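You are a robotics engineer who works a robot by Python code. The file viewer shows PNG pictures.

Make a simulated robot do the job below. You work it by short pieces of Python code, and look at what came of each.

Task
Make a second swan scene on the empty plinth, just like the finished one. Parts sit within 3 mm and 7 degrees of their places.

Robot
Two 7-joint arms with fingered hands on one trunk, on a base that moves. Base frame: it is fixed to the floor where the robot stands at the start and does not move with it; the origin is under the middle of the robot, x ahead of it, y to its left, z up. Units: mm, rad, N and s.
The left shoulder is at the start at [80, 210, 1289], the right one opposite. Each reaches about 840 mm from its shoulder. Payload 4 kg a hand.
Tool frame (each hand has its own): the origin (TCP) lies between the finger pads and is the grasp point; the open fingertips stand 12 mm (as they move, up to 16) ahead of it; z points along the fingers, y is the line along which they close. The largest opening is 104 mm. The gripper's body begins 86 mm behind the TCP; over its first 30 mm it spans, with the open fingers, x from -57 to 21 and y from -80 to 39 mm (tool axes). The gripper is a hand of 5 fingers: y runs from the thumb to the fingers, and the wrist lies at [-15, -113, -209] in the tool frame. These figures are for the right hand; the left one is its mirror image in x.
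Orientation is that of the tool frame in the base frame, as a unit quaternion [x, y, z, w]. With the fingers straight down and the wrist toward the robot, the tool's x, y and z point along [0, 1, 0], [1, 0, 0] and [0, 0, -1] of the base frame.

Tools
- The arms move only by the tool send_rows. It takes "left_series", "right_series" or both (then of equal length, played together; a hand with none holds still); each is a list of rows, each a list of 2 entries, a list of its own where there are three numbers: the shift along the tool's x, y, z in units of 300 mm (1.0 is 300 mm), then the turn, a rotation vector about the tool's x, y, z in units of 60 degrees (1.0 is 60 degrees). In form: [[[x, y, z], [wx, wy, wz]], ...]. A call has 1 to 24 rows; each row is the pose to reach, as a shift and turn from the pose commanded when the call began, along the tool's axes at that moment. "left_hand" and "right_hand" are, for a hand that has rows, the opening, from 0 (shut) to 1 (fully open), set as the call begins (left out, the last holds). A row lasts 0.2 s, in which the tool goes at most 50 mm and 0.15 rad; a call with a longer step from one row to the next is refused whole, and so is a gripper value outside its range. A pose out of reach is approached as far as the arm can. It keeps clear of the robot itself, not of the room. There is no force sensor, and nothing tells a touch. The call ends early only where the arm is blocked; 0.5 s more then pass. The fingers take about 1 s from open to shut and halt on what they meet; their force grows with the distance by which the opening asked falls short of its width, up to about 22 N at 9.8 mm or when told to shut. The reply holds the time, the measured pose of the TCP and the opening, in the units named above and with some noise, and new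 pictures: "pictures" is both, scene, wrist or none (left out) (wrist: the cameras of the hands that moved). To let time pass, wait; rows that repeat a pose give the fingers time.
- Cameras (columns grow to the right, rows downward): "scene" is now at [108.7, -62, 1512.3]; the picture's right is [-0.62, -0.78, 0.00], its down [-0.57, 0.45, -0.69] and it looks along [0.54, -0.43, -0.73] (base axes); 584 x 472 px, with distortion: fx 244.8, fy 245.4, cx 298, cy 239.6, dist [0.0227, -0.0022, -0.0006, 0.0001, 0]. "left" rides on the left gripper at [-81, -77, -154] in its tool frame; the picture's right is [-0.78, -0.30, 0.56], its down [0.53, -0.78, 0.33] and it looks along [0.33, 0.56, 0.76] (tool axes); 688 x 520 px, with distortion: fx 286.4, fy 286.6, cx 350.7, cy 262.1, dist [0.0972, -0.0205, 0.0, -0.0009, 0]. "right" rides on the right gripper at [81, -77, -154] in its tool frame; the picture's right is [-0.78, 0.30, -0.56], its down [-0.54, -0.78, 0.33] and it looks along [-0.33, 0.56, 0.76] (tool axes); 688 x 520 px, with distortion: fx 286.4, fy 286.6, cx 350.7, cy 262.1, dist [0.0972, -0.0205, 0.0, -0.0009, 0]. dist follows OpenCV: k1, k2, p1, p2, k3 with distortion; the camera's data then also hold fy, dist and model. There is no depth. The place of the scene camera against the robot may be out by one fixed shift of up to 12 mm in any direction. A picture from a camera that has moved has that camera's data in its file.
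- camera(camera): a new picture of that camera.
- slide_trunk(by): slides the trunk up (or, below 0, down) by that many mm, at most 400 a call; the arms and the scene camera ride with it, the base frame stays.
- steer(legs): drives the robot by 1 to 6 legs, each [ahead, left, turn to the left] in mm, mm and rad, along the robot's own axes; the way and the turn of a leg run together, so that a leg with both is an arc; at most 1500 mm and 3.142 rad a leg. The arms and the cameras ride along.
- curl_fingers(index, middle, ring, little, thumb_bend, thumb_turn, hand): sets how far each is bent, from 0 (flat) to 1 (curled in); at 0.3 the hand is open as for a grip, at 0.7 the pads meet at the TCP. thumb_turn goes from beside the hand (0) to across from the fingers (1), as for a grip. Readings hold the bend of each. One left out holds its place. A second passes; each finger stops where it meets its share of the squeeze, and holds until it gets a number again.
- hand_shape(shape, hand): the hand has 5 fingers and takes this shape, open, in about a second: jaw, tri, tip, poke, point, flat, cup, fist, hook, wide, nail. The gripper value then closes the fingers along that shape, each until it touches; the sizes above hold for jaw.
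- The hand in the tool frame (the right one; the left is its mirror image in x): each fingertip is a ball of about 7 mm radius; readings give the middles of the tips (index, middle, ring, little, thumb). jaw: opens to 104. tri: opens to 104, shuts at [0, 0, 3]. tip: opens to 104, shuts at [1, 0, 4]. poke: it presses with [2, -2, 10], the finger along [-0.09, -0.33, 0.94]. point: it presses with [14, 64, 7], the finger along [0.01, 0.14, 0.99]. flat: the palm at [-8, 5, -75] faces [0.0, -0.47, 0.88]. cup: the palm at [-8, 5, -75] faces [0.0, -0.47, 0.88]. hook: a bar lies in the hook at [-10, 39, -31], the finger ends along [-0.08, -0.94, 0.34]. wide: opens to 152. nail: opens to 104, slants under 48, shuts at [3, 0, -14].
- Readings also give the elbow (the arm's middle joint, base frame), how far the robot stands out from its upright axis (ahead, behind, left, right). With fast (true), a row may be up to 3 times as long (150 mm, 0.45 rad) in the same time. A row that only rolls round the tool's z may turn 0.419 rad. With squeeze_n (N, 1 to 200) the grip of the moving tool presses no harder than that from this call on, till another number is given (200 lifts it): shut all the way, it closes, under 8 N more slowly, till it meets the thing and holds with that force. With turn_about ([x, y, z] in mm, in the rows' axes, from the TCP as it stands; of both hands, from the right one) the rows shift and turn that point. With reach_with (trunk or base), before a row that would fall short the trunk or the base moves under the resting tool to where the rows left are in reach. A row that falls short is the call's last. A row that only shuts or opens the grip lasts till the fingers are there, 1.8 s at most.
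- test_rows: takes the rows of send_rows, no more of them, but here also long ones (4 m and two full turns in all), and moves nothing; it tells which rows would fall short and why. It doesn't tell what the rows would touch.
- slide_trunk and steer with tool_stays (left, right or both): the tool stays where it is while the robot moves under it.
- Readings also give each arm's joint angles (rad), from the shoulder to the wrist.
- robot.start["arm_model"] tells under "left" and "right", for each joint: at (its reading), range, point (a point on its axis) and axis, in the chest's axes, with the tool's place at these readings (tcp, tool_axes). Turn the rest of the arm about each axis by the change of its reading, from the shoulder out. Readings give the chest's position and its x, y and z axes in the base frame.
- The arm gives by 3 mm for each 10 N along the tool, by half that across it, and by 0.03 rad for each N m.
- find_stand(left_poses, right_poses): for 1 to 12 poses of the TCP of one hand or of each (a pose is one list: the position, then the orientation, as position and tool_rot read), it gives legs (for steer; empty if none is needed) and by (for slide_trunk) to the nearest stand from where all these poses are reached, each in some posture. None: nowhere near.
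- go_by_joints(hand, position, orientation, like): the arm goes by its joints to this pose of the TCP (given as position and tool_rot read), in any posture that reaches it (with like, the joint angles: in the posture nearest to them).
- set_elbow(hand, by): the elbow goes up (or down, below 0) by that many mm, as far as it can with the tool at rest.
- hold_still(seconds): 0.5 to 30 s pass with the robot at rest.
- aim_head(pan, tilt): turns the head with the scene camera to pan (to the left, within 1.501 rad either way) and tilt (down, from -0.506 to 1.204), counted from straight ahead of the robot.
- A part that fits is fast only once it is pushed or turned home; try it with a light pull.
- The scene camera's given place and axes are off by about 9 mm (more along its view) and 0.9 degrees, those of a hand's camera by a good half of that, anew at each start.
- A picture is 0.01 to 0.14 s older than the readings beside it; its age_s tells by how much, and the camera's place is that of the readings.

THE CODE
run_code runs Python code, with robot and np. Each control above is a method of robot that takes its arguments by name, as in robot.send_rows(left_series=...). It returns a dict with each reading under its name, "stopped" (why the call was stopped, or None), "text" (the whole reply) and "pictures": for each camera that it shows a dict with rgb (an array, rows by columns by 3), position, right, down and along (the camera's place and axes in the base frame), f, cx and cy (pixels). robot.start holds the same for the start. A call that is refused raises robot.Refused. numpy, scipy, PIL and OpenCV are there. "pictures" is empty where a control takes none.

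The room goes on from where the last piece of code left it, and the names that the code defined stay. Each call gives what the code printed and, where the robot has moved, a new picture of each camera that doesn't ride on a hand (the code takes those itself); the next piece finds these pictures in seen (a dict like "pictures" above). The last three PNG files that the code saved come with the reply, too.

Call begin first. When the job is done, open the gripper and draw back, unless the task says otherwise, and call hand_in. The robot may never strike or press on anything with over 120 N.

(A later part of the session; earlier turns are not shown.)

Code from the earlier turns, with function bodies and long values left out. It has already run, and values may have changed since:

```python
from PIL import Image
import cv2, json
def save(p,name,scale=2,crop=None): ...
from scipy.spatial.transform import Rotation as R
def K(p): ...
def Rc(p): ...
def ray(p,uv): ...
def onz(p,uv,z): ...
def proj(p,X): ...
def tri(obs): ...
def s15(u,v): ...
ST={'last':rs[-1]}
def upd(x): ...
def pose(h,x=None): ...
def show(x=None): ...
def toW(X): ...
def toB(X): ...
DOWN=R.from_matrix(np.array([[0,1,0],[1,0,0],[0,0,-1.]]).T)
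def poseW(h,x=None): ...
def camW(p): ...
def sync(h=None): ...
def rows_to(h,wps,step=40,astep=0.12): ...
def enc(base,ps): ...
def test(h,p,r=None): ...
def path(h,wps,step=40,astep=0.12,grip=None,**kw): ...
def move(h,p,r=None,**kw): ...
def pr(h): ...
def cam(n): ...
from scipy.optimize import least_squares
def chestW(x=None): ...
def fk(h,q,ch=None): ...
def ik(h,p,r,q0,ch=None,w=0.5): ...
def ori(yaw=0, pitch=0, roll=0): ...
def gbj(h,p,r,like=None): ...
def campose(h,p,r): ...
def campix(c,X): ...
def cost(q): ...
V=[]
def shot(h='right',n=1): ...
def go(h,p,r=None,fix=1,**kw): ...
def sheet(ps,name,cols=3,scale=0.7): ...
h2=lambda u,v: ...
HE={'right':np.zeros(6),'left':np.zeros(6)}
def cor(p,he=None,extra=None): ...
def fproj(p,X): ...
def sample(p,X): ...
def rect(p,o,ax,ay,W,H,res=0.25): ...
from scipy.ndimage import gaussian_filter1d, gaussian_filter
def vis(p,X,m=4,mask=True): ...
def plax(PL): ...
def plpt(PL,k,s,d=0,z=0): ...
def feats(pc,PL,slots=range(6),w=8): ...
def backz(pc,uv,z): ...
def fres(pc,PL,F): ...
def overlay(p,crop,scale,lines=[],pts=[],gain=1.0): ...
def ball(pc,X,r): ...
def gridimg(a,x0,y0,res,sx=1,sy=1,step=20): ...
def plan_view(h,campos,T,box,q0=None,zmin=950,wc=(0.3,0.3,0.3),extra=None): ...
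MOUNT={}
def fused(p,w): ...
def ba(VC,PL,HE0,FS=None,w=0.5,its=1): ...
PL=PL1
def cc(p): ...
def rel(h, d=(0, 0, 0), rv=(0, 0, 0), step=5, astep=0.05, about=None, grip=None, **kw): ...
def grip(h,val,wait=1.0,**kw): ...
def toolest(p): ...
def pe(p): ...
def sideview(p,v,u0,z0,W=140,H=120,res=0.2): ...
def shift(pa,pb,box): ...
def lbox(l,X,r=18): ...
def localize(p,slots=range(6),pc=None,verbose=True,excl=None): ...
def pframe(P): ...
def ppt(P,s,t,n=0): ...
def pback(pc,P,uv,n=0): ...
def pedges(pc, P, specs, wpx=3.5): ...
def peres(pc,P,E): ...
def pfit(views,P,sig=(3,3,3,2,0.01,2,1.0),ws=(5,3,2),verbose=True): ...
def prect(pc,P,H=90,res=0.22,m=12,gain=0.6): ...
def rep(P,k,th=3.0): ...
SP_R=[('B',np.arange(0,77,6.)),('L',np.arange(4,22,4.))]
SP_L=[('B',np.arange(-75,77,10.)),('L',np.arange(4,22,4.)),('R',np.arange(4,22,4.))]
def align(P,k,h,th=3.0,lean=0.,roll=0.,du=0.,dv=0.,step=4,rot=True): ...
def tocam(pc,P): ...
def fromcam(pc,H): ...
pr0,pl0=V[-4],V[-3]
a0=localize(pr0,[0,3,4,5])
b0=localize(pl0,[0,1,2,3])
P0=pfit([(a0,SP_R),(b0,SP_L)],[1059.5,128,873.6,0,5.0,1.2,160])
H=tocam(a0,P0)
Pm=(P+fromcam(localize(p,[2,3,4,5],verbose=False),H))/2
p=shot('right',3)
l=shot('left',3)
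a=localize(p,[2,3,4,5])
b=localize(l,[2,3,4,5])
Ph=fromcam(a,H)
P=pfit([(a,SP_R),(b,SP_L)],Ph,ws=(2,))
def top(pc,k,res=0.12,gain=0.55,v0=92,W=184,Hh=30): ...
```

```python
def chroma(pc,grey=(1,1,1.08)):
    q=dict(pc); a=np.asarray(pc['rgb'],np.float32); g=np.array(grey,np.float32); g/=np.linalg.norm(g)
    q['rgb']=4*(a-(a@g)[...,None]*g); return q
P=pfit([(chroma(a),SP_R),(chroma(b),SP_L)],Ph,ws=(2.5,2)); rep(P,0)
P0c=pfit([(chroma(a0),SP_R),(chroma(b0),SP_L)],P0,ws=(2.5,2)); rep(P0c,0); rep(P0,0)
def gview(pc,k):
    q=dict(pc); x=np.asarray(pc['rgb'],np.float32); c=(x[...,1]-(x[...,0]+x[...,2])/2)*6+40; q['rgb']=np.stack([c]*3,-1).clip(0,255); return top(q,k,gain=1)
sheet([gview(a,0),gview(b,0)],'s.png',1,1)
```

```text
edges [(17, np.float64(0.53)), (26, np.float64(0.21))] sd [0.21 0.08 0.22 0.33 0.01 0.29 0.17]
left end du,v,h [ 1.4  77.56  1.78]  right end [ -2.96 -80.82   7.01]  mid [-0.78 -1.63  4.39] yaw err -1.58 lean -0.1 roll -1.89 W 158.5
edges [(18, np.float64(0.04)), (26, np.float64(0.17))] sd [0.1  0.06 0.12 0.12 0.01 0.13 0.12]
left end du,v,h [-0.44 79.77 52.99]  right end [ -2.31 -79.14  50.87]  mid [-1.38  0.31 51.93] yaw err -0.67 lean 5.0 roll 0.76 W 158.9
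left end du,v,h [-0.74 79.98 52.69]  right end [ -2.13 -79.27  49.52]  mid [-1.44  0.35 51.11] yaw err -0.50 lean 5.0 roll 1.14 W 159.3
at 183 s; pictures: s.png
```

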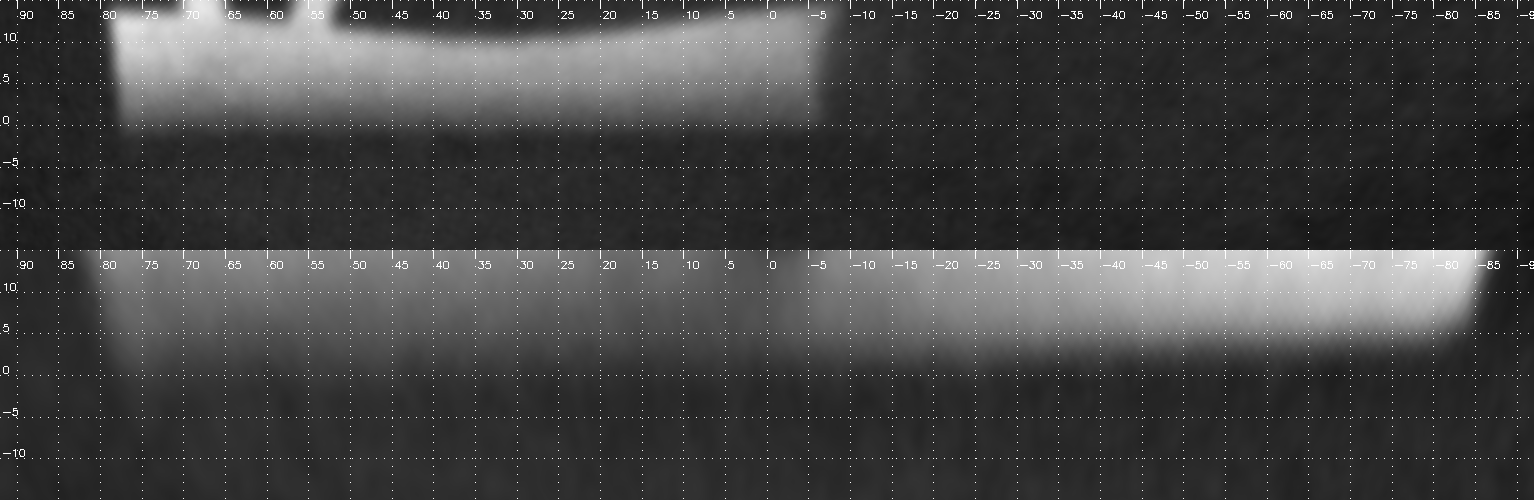

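```python
def gedge(pc,P,st,al,wpx):
    st=np.array(st,float);al=np.array(al,float)
    u0=fproj(pc,ppt(P,*st)); ta=fproj(pc,ppt(P,*(st+al)))-u0; ta/=np.linalg.norm(ta); no=np.array([-ta[1],ta[0]])
    if not vis(pc,ppt(P,*st),m=8,mask=False): return None
    ds=np.arange(-wpx-1.5,wpx+1.51,0.1); uv=(u0+ds[:,None,None]*no+np.arange(-1.5,1.6,0.5)[None,:,None]*ta).astype(np.float32)
    g=cv2.remap(np.asarray(pc['rgb'],np.float32),uv[...,0],uv[...,1],cv2.INTER_CUBIC).mean(1)
    gr=np.linalg.norm(gaussian_filter1d(g,5,axis=0,order=1),axis=1)*10; i=np.argmax(gr[15:-15])+15
    if gr[i]<4 or i in(15,len(gr)-16): return None
    return u0+ds[i]*no
def mktemplate(pc,P,pts,wpx=2.5):
    T=[]
    for st,al in pts:
        uv=gedge(pc,P,st,al,wpx)
        if uv is not None: T.append((pback(pc,P,uv)[0],np.array(al,float)/np.linalg.norm(al)))
    return T
def tres(pc,P,E):
    st=np.array([e[0] for e in E]);al=np.array([e[1] for e in E]);uv=np.array([e[2] for e in E])
    u0=fproj(pc,ppt(P,st[:,0],st[:,1]));ta=fproj(pc,ppt(P,st[:,0]+al[:,0],st[:,1]+al[:,1]))-u0;ta/=np.linalg.norm(ta,axis=1)[:,None];d=uv-u0
    return ta[:,0]*d[:,1]-ta[:,1]*d[:,0]
def track(views,P,sig=(1,1,1,0.5,1,0.5),ws=(2.5,1.8),verbose=True):
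    P0=np.array(P,float);P=P0.copy()
    for w in ws:
        Es=[[(st,al,uv) for st,al in T for uv in [gedge(pc,P,st,al,w)] if uv is not None] for pc,T in views]
        s=least_squares(lambda x:np.concatenate([tres(pc,np.r_[x,P0[6]],E)/0.2 for (pc,_),E in zip(views,Es) if E]+[(x-P0[:6])/sig]),P[:6],loss='soft_l1');P[:6]=s.x
    if verbose: print('track',[(len(E),float(np.abs(tres(pc,P,E)).mean().round(2))) for (pc,_),E in zip(views,Es) if E],'sd',np.sqrt(np.diag(np.linalg.inv(s.jac.T@s.jac))))
    return P
wave=lambda s:((s,22.3+2.8*np.cos(2*np.pi*s/80)),(1,-2.8*2*np.pi/80*np.sin(2*np.pi*s/80)))
side=lambda s,ts:[((s,t),(0,1)) for t in ts]
ptsR=[wave(s) for s in [77,65,52,47,42,37,32,27,22,17]]+side(79.7,[6,10,14,18,22])+[((73.8,72),(1,0)),((56.6,58),(1,0))]+side(77.6,[58,62,66])+side(70,[58,62,66])
ptsL=[wave(s) for s in [77,52,45,38,31,24,-18,-25,-32,-39,-46,-53,-60,-76]]+side(79.7,[8,13,18,22])+side(-79.7,[8,13,18,22])+[((73.8,72),(1,0)),((56.6,58),(1,0)),((-72,59),(1,0))]
def relocate(pref,cref,p,boxes):
    # camera pose of p from image shifts of fixed patches (box, 3D point) against a reference picture
    X=np.array([x for _,x in boxes],float); uv=fproj(cref,X)+np.array([shift(pref,p,bx) for bx,_ in boxes]); q=dict(cref); q['rgb']=p['rgb']
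    s=least_squares(lambda e:np.r_[((fproj(cor(q,np.zeros(6),e),X)-uv)/0.08).ravel(),e[:3]/0.6,e[3:]/0.002],np.zeros(6),loss='soft_l1',x_scale=[1,1,1,.003,.003,.003])
    print('reloc',s.x[:3],np.degrees(s.x[3:]),np.abs(s.fun[:-6]).mean().round(2)); return cor(q,np.zeros(6),s.x)
def patch(c,X,r=10):
    u,v=fproj(c,np.array(X,float)).astype(int); return ((u-r,v-r,u+r,v+r),X)
LB=[patch(b0,x) for x in [(1043,221,810),(1044,35,810),(1042,106,812),(1042,149,812),onz(b0,(465,232),822),onz(b0,(637,178),830),onz(b0,(598,228),830)]]
TR=mktemplate(a0,P0,ptsR);TL_=mktemplate(b0,P0,ptsL);print(len(TR),len(TL_))
b=relocate(pl0,b0,l,LB)
P=track([(a,TR),(b,TL_)],Ph); rep(P,0)
P=track([(a,TR)],Ph); rep(P,0)
```

```text
21 24
reloc [-0.34  0.11  0.7 ] [ 0.03  0.07 -0.01] 40.53
track [(20, 0.12), (24, 0.26)] sd [0.14 0.06 0.17 0.11 0.22 0.07]
left end du,v,h [ 0.64 77.39 -1.2 ]  right end [ -1.04 -81.75   5.39]  mid [-0.2  -2.18  2.1 ] yaw err -0.60 lean 1.3 roll -2.37 W 159.3
track [(16, 0.19)] sd [0.4  0.12 0.96 0.15 0.31 0.17]
left end du,v,h [-1.26 78.89  3.24]  right end [ -0.65 -80.37   5.74]  mid [-0.95 -0.74  4.49] yaw err 0.22 lean 0.1 roll -0.90 W 159.3
at 183 s; pictures: none, as the robot has not moved
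```

```python
for bx,x in LB: print(bx,shift(pl0,l,bx))
def outline(pc,P,k,top=None):
    ss=np.linspace(-P[6]/2,P[6]/2,40); L=[(fproj(pc,ppt(P,ss,0*ss)),(255,0,0))]
    if top is not None: L.append((fproj(pc,ppt(P,ss,top(ss))),(255,0,0)))
    for s in (ss[0],ss[-1]): L.append((fproj(pc,ppt(P,np.array([s,s]),np.array([0,24.]))),(255,0,0)))
    s2=np.linspace(-PL[5]/2,PL[5]/2,40)
    L.append((fproj(pc,np.vstack([plpt(PL,k,s2,-1.75),plpt(PL,k,s2[::-1],1.75),plpt(PL,k,s2[:1],-1.75)])),(255,255,0)))
    return L
wt=lambda s:22.3+2.8*np.cos(2*np.pi*s/80)
Image.fromarray(overlay(l,np.array([330,90,530,260]),7,outline(b0,Ph,0,wt),gain=1.7)).save('l.png')
Image.fromarray(overlay(p,np.array([190,190,390,360]),7,outline(a,Ph,0,wt),gain=1.7)).save('r.png')
```

```text
(np.int64(361), np.int64(238), np.int64(381), np.int64(258)) [ 0.19 -0.93]
(np.int64(508), np.int64(132), np.int64(528), np.int64(152)) [-0.27 -0.16]
(np.int64(443), np.int64(178), np.int64(463), np.int64(198)) [-4.67  6.07]
(np.int64(410), np.int64(202), np.int64(430), np.int64(222)) [17.38 -9.17]
(np.int64(454), np.int64(222), np.int64(474), np.int64(242)) [1.98 4.87]
(np.int64(626), np.int64(168), np.int64(646), np.int64(188)) [-0.4  -0.26]
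(np.int64(587), np.int64(218), np.int64(607), np.int64(238)) [-0.43 -0.31]
at 183 s; pictures: l.png, r.png
```

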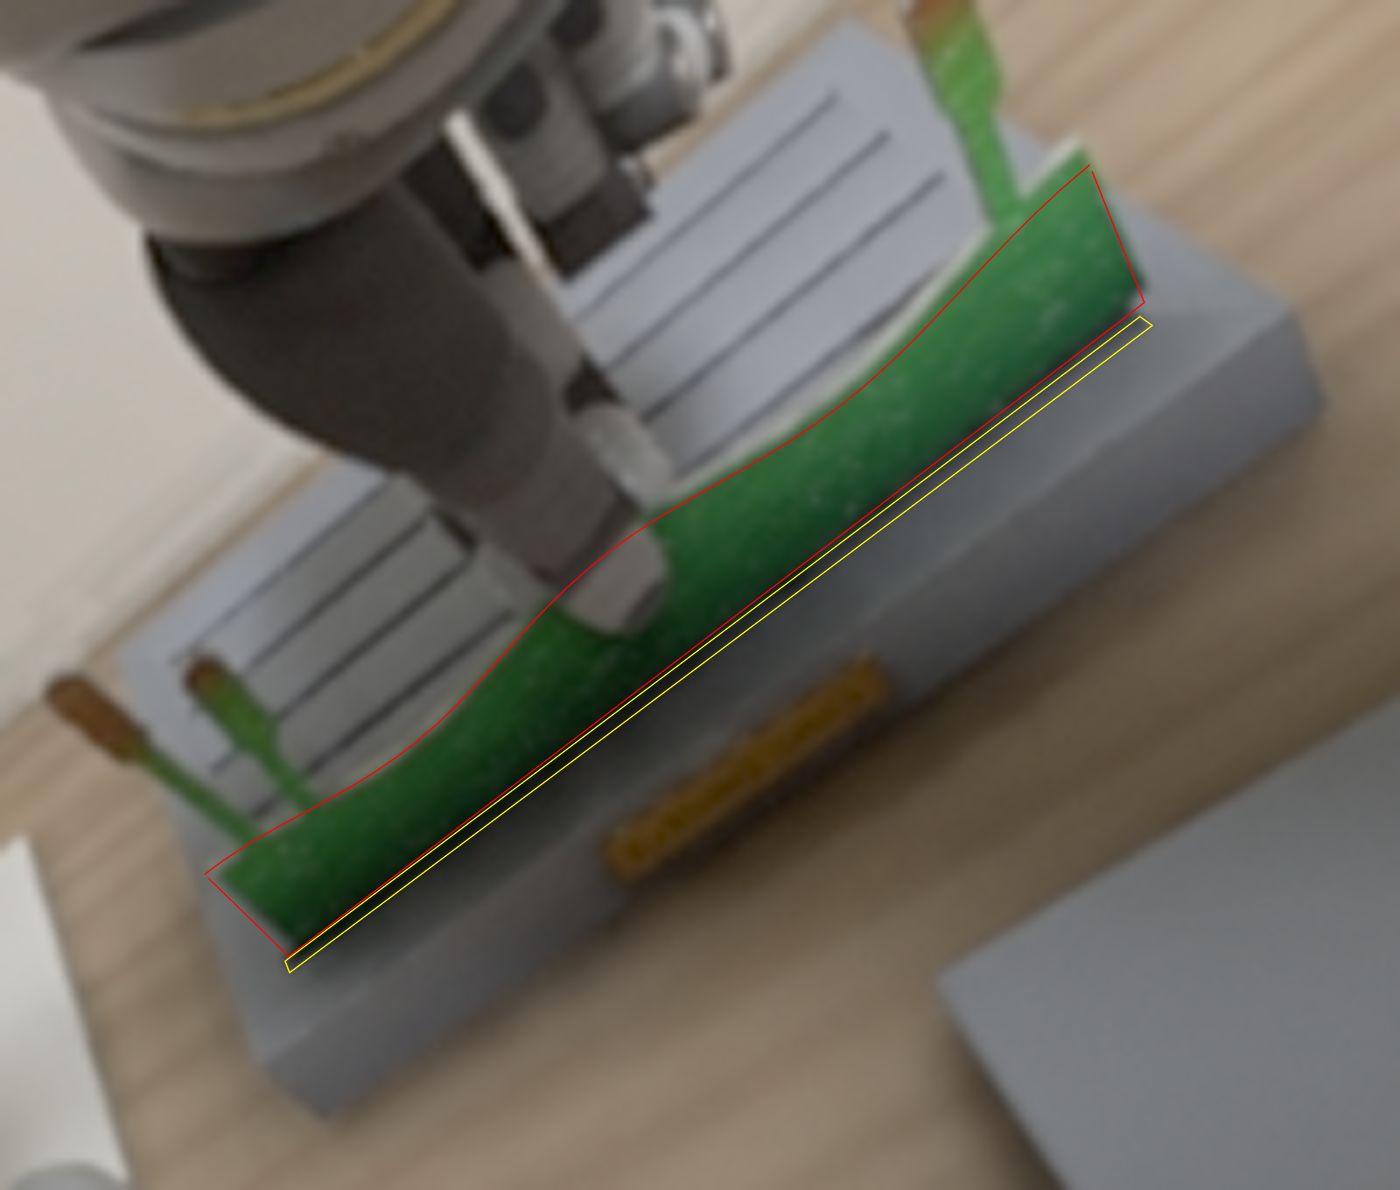

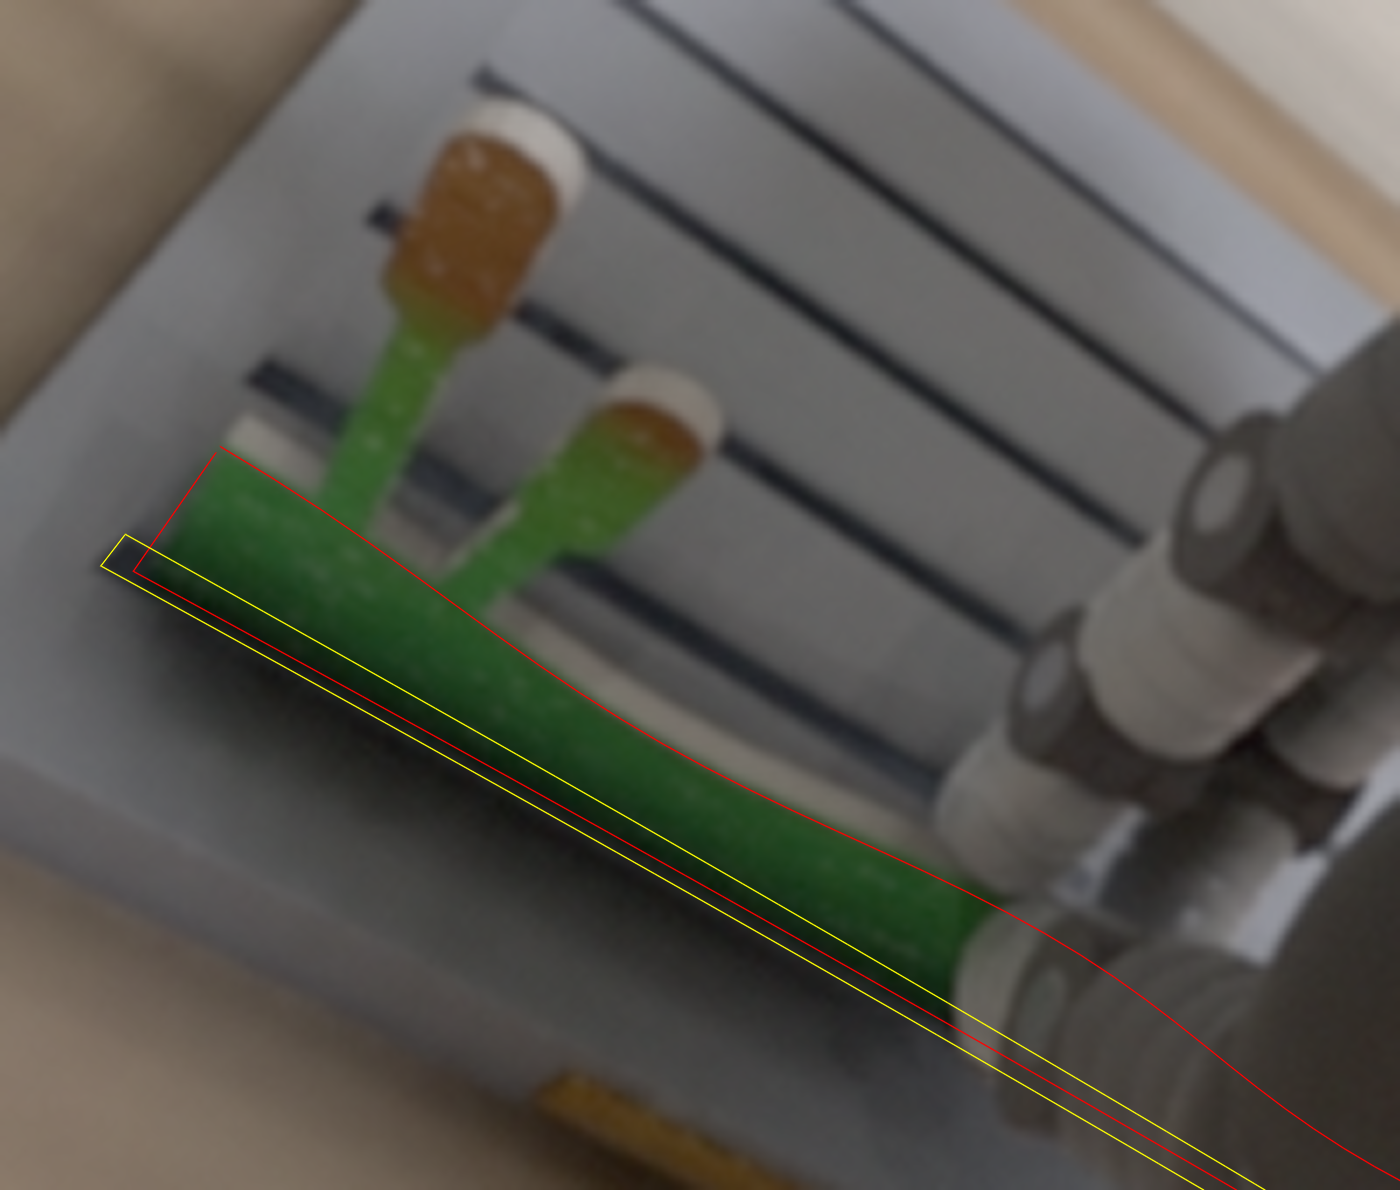

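```python
def hp(p):
    if 'hp' not in p:
        g=np.log(np.asarray(p['rgb'],np.float32).mean(2)+8); p['hp']=(gaussian_filter(g,0.7)-gaussian_filter(g,3)).astype(np.float32)
    return p['hp']
def shift(pa,pb,box,full=False,rad=6):
    a,b=hp(pa),hp(pb); x0,y0,x1,y1=[int(v) for v in box]; t=a[y0:y1,x0:x1].copy()
    X0,Y0=max(0,x0-rad),max(0,y0-rad); m=cv2.matchTemplate(b[Y0:y1+rad,X0:x1+rad],t,cv2.TM_CCOEFF_NORMED); j,i=np.unravel_index(m.argmax(),m.shape)
    M=np.array([[1,0,X0+i],[0,1,Y0+j]],np.float32)
    try: c,M=cv2.findTransformECC(t,b,M,cv2.MOTION_TRANSLATION,(3,100,1e-6),None,1)
    except cv2.error: c=0
    return (M[:,2]-[x0,y0],c) if full else M[:,2]-[x0,y0]
def relocate(pref,cref,p,boxes,verbose=True):
    sh=[shift(pref,p,bx,True) for bx,_ in boxes]; ok=[i for i,s in enumerate(sh) if s[1]>0.85]
    X=np.array([boxes[i][1] for i in ok],float); uv=fproj(cref,X)+np.array([sh[i][0] for i in ok]); q=dict(cref); q['rgb']=p['rgb']; q.pop('hp',None)
    s=least_squares(lambda e:np.r_[((fproj(cor(q,np.zeros(6),e),X)-uv)/0.1).ravel(),e[:3]/0.6,e[3:]/0.002],np.zeros(6),loss='soft_l1',x_scale=[1,1,1,.003,.003,.003])
    if verbose: print('reloc',len(ok),s.x[:3],np.degrees(s.x[3:]),np.abs(s.fun[:-6]).mean().round(2))
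    return cor(q,np.zeros(6),s.x)
for bx,x in LB: print(shift(pl0,l,bx,True))
b=relocate(pl0,b0,l,LB)
P=track([(a,TR),(b,TL_)],Ph,sig=(1,1,1,0.5,1,2),ws=(3,2,1.5)); rep(P,0)
```

```text
(array([-0.1, -0.1]), 0.9539956662326474)
(array([-0.23, -0.16]), 0.9683200106169271)
(array([1.1 , 0.14]), 0.4670162477657249)
(array([8.21, 0.77]), 0.5741172588318088)
(array([-0.58, -0.39]), 0.9280039762836113)
(array([-0.43, -0.37]), 0.8666292334611422)
(array([-0.42, -0.33]), 0.988527176791326)
reloc 5 [-0.29 -0.13 -0.32] [ 0.01 -0.02  0.  ] 0.69
track [(21, 0.14), (24, 0.26)] sd [0.14 0.06 0.18 0.12 0.22 0.07]
left end du,v,h [ 1.   77.26 -1.77]  right end [ -1.1  -81.86   5.13]  mid [-0.05 -2.3   1.68] yaw err -0.76 lean 1.3 roll -2.48 W 159.3
at 183 s; pictures: none, as the robot has not moved
```

```python
def meas(P,k,slots,n=3,sig=(1.5,1.5,1.5,0.7,1,2),ws=(3,2,1.5)):
    global p,l,a,b
    p=shot('right',n); l=shot('left',n); a=localize(p,slots,verbose=False); b=relocate(pl0,b0,l,LB,verbose=False)
    P=track([(a,TR),(b,TL_)],P,sig=sig,ws=ws); rep(P,k)
    tp,tr=toolest(p); mp,mr=MOUNT['right']; O,M,_=tocam(a,P)
    print('   in cam',O,np.degrees(R.from_matrix(mr.as_matrix()@M).inv().__mul__(DOWN.inv()).as_rotvec()),'tips',[p['tips'][i] for i in (0,1,4)]); return P
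O,M,_=H; print(O,np.degrees(R.from_matrix(MOUNT['right'][1].as_matrix()@M).inv().__mul__(DOWN.inv()).as_rotvec()))
P=meas(P,0,[2,3,4,5])
upd(robot.hold_still(seconds=2)); P=meas(P,0,[2,3,4,5])
rel('right',(0,0,4),step=2); P[2]+=4; P=meas(P,0,[2,3,4,5])
```

```text
[-20.55  48.24 195.8 ] [-0.67 -4.65  0.08]
track [(20, 0.16), (24, 0.25)] sd [0.14 0.07 0.17 0.12 0.22 0.08]
left end du,v,h [ 1.08 77.19 -1.93]  right end [ -0.96 -81.92   5.3 ]  mid [ 0.06 -2.37  1.68] yaw err -0.74 lean 1.3 roll -2.60 W 159.3
   in cam [-20.92  49.32 198.11] [ 1.7  -6.13  1.04] tips [[6.6, 4.9, 3.9], [-10.1, 5.2, 4.5], [-1.2, -8.1, 2.9]]
track [(18, 0.17), (24, 0.24)] sd [0.14 0.08 0.17 0.12 0.22 0.09]
left end du,v,h [ 0.2  77.82 -1.6 ]  right end [  1.16 -81.32   5.12]  mid [ 0.68 -1.75  1.76] yaw err 0.34 lean 0.9 roll -2.42 W 159.3
   in cam [-21.12  48.65 198.25] [ 1.55 -5.67 -0.1 ] tips [[6.6, 4.9, 3.9], [-8.1, 5.3, 4.1], [-0.8, -7.0, 2.2]]
track [(21, 0.52), (24, 0.65)] sd [0.35 0.18 0.35 0.39 0.3  0.26]
left end du,v,h [-3.27 78.33  2.23]  right end [  8.   -80.53   4.81]  mid [ 2.36 -1.1   3.52] yaw err 4.06 lean 3.4 roll -0.93 W 159.3
   in cam [-21.71  47.26 200.77] [-0.08 -8.2  -3.78] tips [[6.8, 4.2, 3.8], [-7.9, 5.5, 3.4], [-0.8, -7.0, 2.2]]
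at 189 s; pictures: scene
```

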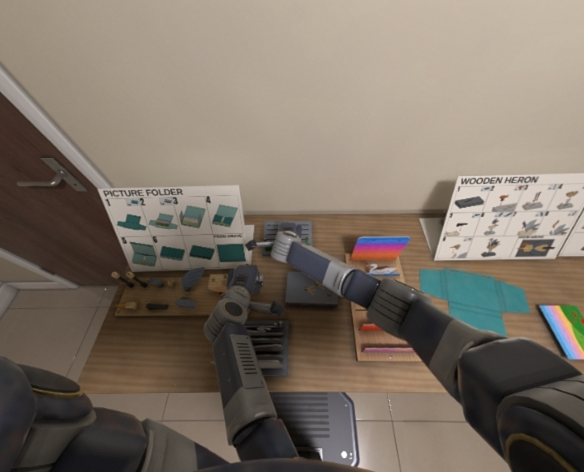

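```python
def ov(P,k,top=None):
    Image.fromarray(overlay(l,np.array([330,90,530,260]),6,outline(b,P,k,top),gain=1.7)).save('l.png')
    Image.fromarray(overlay(p,np.array([190,190,390,360]),6,outline(a,P,k,top),gain=1.7)).save('r.png')
ov(P,0,wt)
```

```text
at 189 s; pictures: l.png, r.png
```

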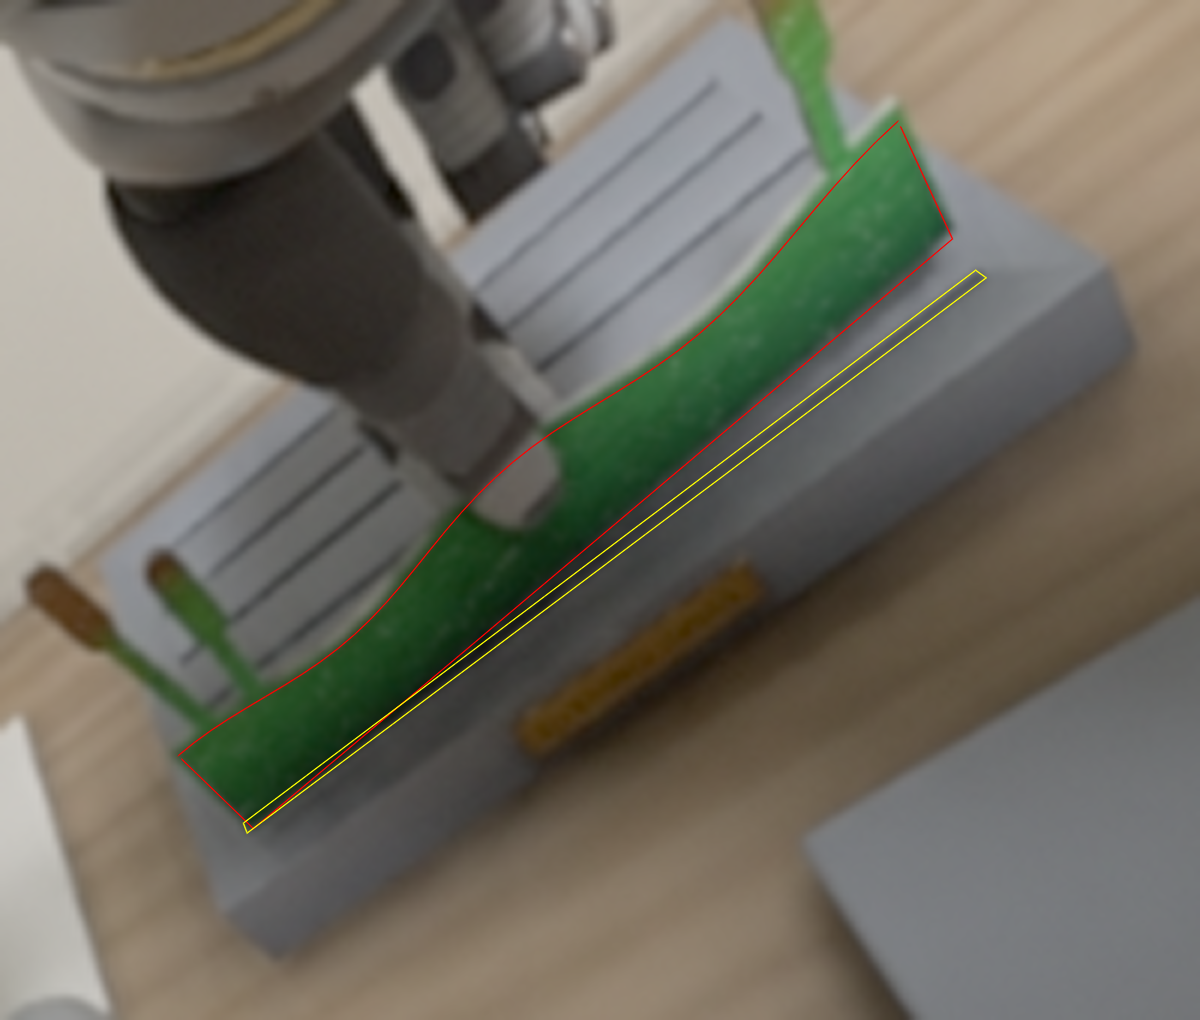

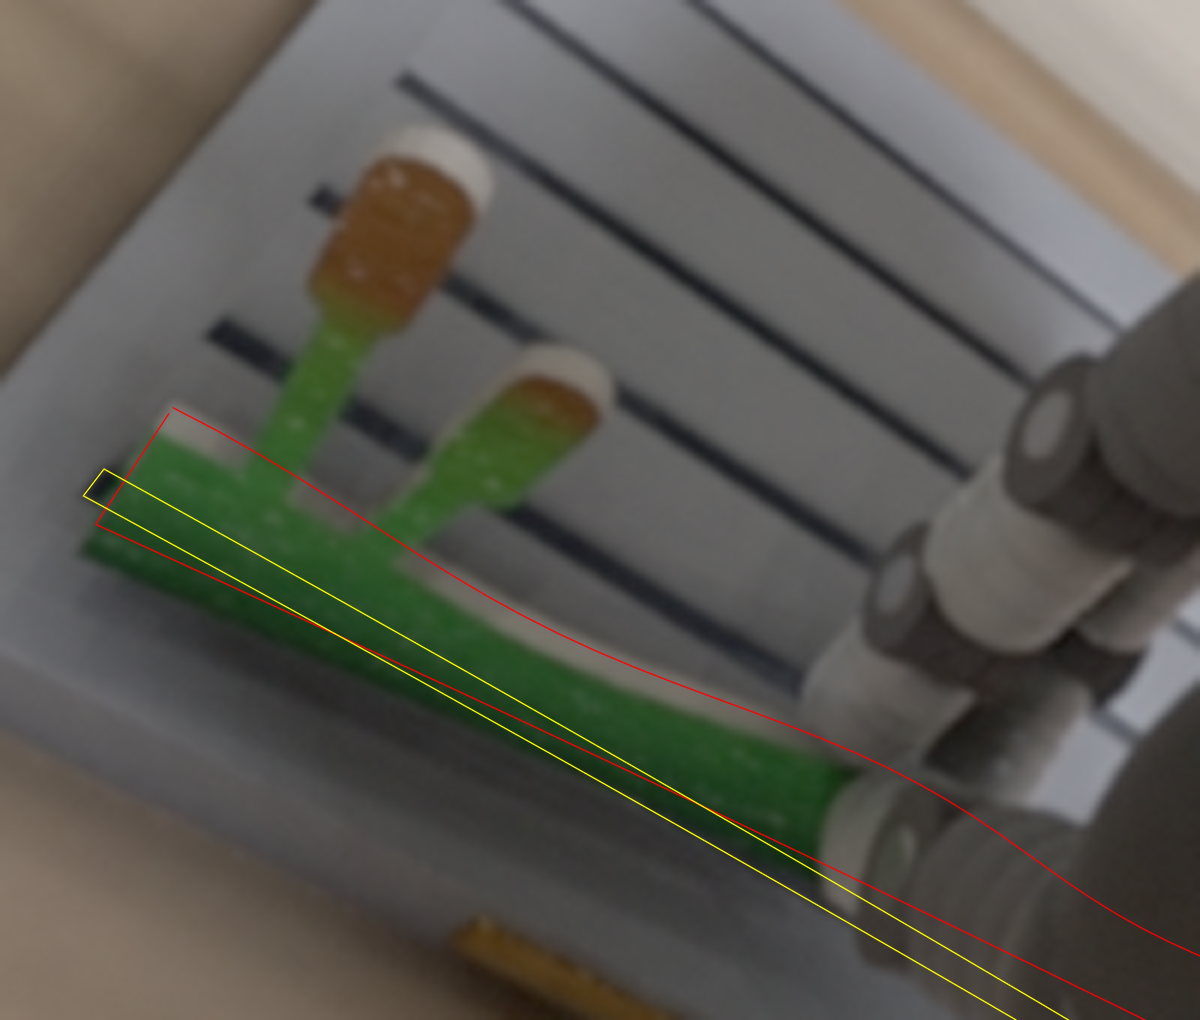

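```python
P=track([(a,TR),(b,TL_)],np.array([1061.,126.5,828,5.5,1,-2.5,159.3]),sig=(2,2,2,2,2,2),ws=(3,2,1.5)); rep(P,0)
P2=pfit([(a,SP_R),(b,SP_L)],P,ws=(3,2)); rep(P2,0)
P=meas(P,0,[1,2,3,4,5]); ov(P,0,wt)
```

```text
track [(21, 0.22), (24, 0.29)] sd [0.13 0.08 0.18 0.1  0.21 0.08]
left end du,v,h [-7.67 78.12  4.4 ]  right end [  5.   -80.65   7.33]  mid [-1.33 -1.26  5.87] yaw err 4.56 lean 3.0 roll -1.05 W 159.3
edges [(17, np.float64(0.31)), (23, np.float64(0.41))] sd [0.28 0.09 0.3  0.28 0.01 0.32 0.23]
left end du,v,h [-7.41 78.09  3.51]  right end [  4.14 -80.48   9.18]  mid [-1.64 -1.2   6.35] yaw err 4.17 lean 3.0 roll -2.04 W 159.1
track [(19, 0.32), (21, 0.34)] sd [0.16 0.07 0.24 0.11 0.22 0.08]
left end du,v,h [-7.6  79.49  6.04]  right end [  4.48 -79.35   4.69]  mid [-1.56  0.07  5.37] yaw err 4.35 lean 2.6 roll 0.49 W 159.3
   in cam [-22.61  48.95 196.77] [-1.52 -7.46 -4.04] tips [[7.8, 4.3, 4.0], [-7.9, 4.8, 3.9], [-0.8, -8.3, 2.8]]
at 190 s; pictures: scene, l.png, r.png
```

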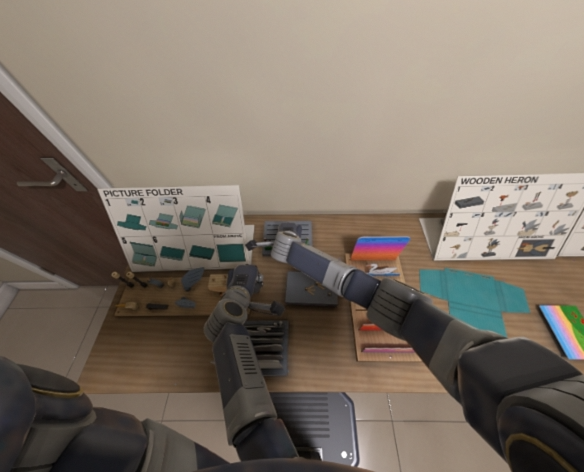

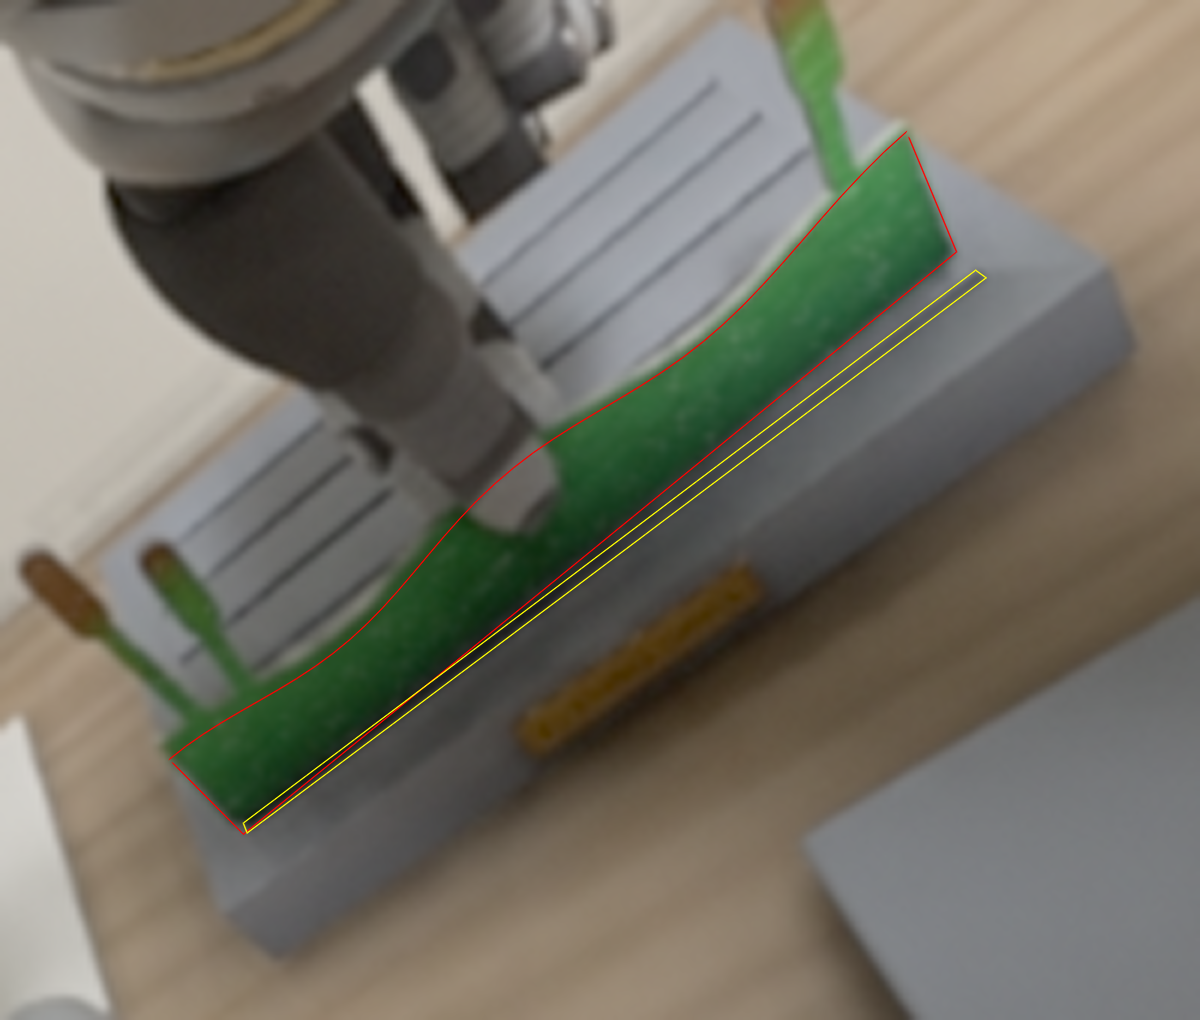

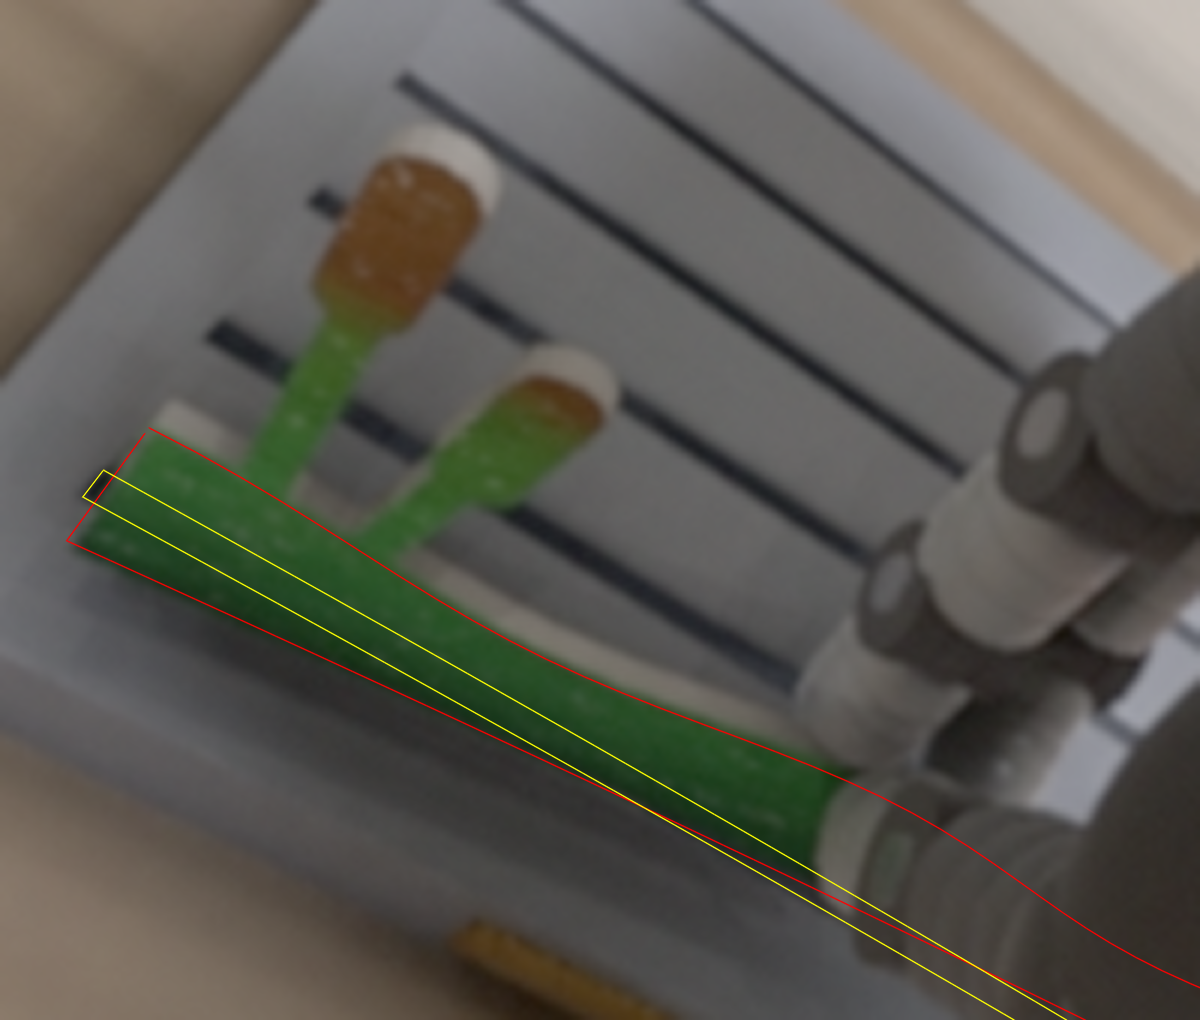

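```python
import time
ref=cam('right'); ref['hand']='right'; fr=[]
for i in range(8):
    time.sleep(0.15); x=robot.camera(camera='right'); q=camW(x['pictures']['right']); fr.append(q)
    print(x.get('t'),q['age_s'],'tail',shift(ref,q,(243,212,275,243)),'idx',shift(ref,q,(327,275,352,300)),'mid',shift(ref,q,(350,292,372,312)),'thumb',shift(ref,q,(326,322,350,348)))
sheet([overlay(q,np.array([190,200,380,360]),2.1,gain=1.7) for q in fr],'s.png',4,1)
```

```text
None 0.042 tail [-0.01 -0.02] idx [0.01 0.01] mid [ 0.01 -0.01] thumb [-0.02  0.02]
None 0.042 tail [-0.   -0.03] idx [ 0.02 -0.  ] mid [0.02 0.03] thumb [-0.03 -0.03]
None 0.042 tail [-0.   -0.02] idx [-0.    0.01] mid [-0.01  0.01] thumb [ 0.   -0.01]
None 0.042 tail [ 0.02 -0.  ] idx [ 0.02 -0.  ] mid [-0.04 -0.02] thumb [-0.01 -0.  ]
None 0.042 tail [-0.01 -0.  ] idx [-0.    0.01] mid [-0.01  0.01] thumb [-0.01 -0.01]
None 0.042 tail [ 0.   -0.01] idx [0.01 0.  ] mid [-0. -0.] thumb [-0.01  0.03]
None 0.042 tail [-0.   -0.01] idx [-0.    0.01] mid [-0.01  0.  ] thumb [-0.03 -0.01]
None 0.042 tail [ 0.02 -0.02] idx [ 0.   -0.01] mid [ 0.01 -0.  ] thumb [-0.01 -0.03]
at 190 s; pictures: s.png
```

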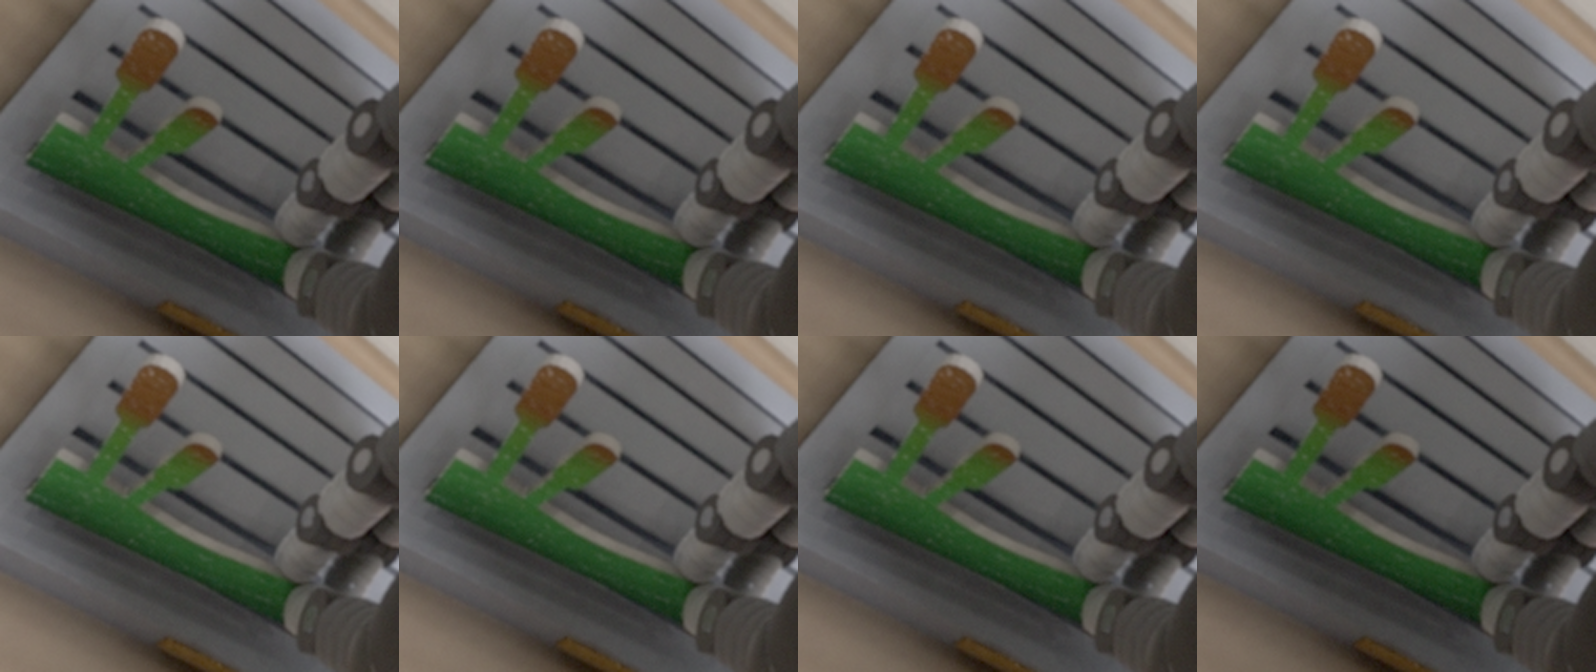

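```python
def snap(h,n=2):
    x=ST['last']; ps=[cam(h) for i in range(n)]; p=ps[-1]
    p['rgb']=np.mean([np.asarray(q['rgb'],np.float32) for q in ps],axis=0)
    p['tool']=poseW(h); p['hand']=h; p['tips']=x[h+'_fingertips']; p['t']=x['t']; return p
def inhand(a,P):
    O,M,_=tocam(a,P); Mt=DOWN.as_matrix()@MOUNT['right'][1].as_matrix()@M; e=R.from_matrix(Mt).as_euler('ZXY',degrees=True)
    Ot=DOWN.apply(MOUNT['right'][0]+MOUNT['right'][1].apply(HE['right'][:3]+O)); return np.r_[Ot,e[0],e[2],e[1]]
def btrack(views,P,dy=(0,-2,2,-4,4),dr=(0,-2,2)):
    best=None
    for y in dy:
        for r_ in dr:
            Q=np.array(P,float);Q[3]+=y;Q[5]+=r_
            try: Q=track(views,Q,sig=(2,2,2,2,2,2),ws=(3,2),verbose=False)
            except Exception: continue
            sc=0;n=0
            for pc,T in views:
                E=[(st,al,uv) for st,al in T for uv in [gedge(pc,Q,st,al,1.5)] if uv is not None]
                sc+=(np.minimum(np.abs(tres(pc,Q,E)),1).sum() if E else 0)+(len(T)-len(E)); n+=len(T)
            if best is None or sc/n<best[0]: best=(sc/n,Q)
            if best[0]<0.17: return best
    return best
def meas(P,k,slots,wait=0.5):
    global p,l,a,b
    if wait: upd(robot.hold_still(seconds=wait))
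    p=snap('right'); l=snap('left'); a=localize(p,slots,verbose=False); b=relocate(pl0,b0,l,LB,verbose=False)
    sc,P=btrack([(a,TR),(b,TL_)],P); rep(P,k); print('    t',p['t'],'score %.2f'%sc,'in hand',inhand(a,P)); return P
print(inhand(a0,P0))
P=meas(P,0,[1,2,3,4,5],wait=0)
for i in range(5): P=meas(P,0,[1,2,3,4,5])
```

```text
[ -3.81  -1.49 -26.76  -0.11   4.65   0.66]
left end du,v,h [-7.13 79.74  7.3 ]  right end [  4.36 -79.1    3.48]  mid [-1.38  0.32  5.39] yaw err 4.14 lean 3.1 roll 1.37 W 159.3
    t 190.2 score 0.20 in hand [ -4.26  -0.37 -28.78   3.65   7.87   2.65]
left end du,v,h [-7.08 79.76  7.33]  right end [  4.42 -79.08   3.5 ]  mid [-1.33  0.34  5.41] yaw err 4.14 lean 2.9 roll 1.38 W 159.3
    t 190.8 score 0.20 in hand [ -4.23  -0.36 -28.76   3.66   7.73   2.65]
left end du,v,h [-7.07 79.71  7.16]  right end [  4.25 -79.15   3.6 ]  mid [-1.41  0.28  5.38] yaw err 4.08 lean 3.1 roll 1.28 W 159.3
    t 191.3 score 0.21 in hand [ -4.3   -0.41 -28.77   3.6    7.94   2.55]
left end du,v,h [-5.31 79.86  5.18]  right end [  2.78 -79.22   6.91]  mid [-1.27  0.32  6.05] yaw err 2.91 lean 1.7 roll -0.62 W 159.3
    t 191.8 score 0.32 in hand [ -4.08  -0.35 -28.2    2.59   6.49   0.56]
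left end du,v,h [-5.3  79.8   5.01]  right end [  2.9  -79.28   6.9 ]  mid [-1.2   0.26  5.96] yaw err 2.95 lean 1.8 roll -0.68 W 159.3
    t 192.3 score 0.32 in hand [ -4.03  -0.4  -28.29   2.63   6.59   0.51]
left end du,v,h [-2.34 80.13  4.56]  right end [  0.19 -79.13   7.42]  mid [-1.08  0.5   5.99] yaw err 0.91 lean 1.4 roll -1.03 W 159.3
    t 192.8 score 0.25 in hand [ -3.81  -0.03 -28.38   0.62   6.25  -0.01]
at 193 s; pictures: scene
```

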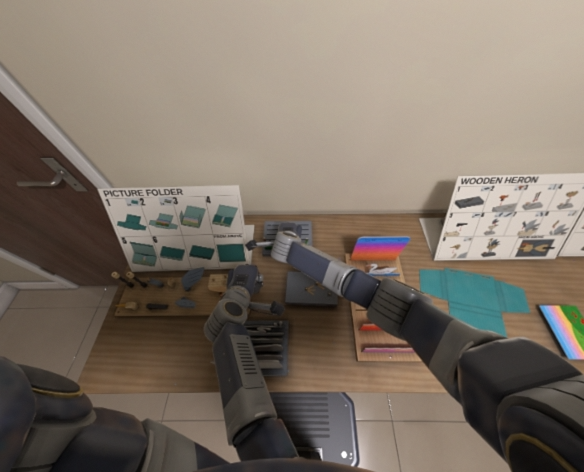

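```python
def nudge(P,k,dz,yawgain=1.0,roll=None,lean=None,du=0.,dv=0.,th=3.0):
    c=ppt(P,0,0,th/2); aa,bb=plax(PL); X=c-plpt(PL,k,0.)
    d=(du-X@aa)*aa+(dv-X@bb)*bb+np.array([0,0,dz])
    rv=np.array([0 if roll is None else roll-P[5],0 if lean is None else lean-P[4],-yawgain*(P[3]-np.degrees(PL[3]))])
    print('  nudge',d,rv); rel('right',d,rv,step=4,astep=0.04,about=c)
    Q=np.array(P,float); Q[:3]+=d; Q[3]+=rv[2]; Q[4]+=rv[1]; Q[5]+=rv[0]; return Q
P=meas(P,0,[1,2,3,4,5],wait=0)
P=nudge(P,0,-4.0); P=meas(P,0,[1,2,3,4,5],wait=0)
P=nudge(P,0,-2.5); P=meas(P,0,[1,2,3,4,5],wait=0); ov(P,0,wt)
```

```text
left end du,v,h [-2.26 80.12  4.56]  right end [  0.06 -79.14   7.54]  mid [-1.1   0.49  6.05] yaw err 0.83 lean 1.3 roll -1.07 W 159.3
    t 192.8 score 0.23 in hand [ -3.83  -0.03 -28.31   0.56   6.15  -0.06]
  nudge [ 1.11 -0.49 -4.  ] [ 0.    0.   -0.83]
left end du,v,h [ 0.89 79.56  0.81]  right end [  0.02 -79.71   3.83]  mid [ 0.46 -0.07  2.32] yaw err -0.31 lean 1.4 roll -1.09 W 159.3
    t 193.6 score 0.26 in hand [ -3.74  -0.01 -28.44   0.42   6.14  -0.12]
  nudge [-0.46  0.07 -2.5 ] [0.   0.   0.31]
left end du,v,h [ 0.28 79.4  -2.19]  right end [ -0.81 -79.87   1.07]  mid [-0.27 -0.23 -0.56] yaw err -0.40 lean 1.3 roll -1.17 W 159.3
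    t 194.0 score 0.34 in hand [ -3.7   -0.07 -28.33   0.32   6.08  -0.18]
at 194 s; pictures: scene, l.png, r.png
```

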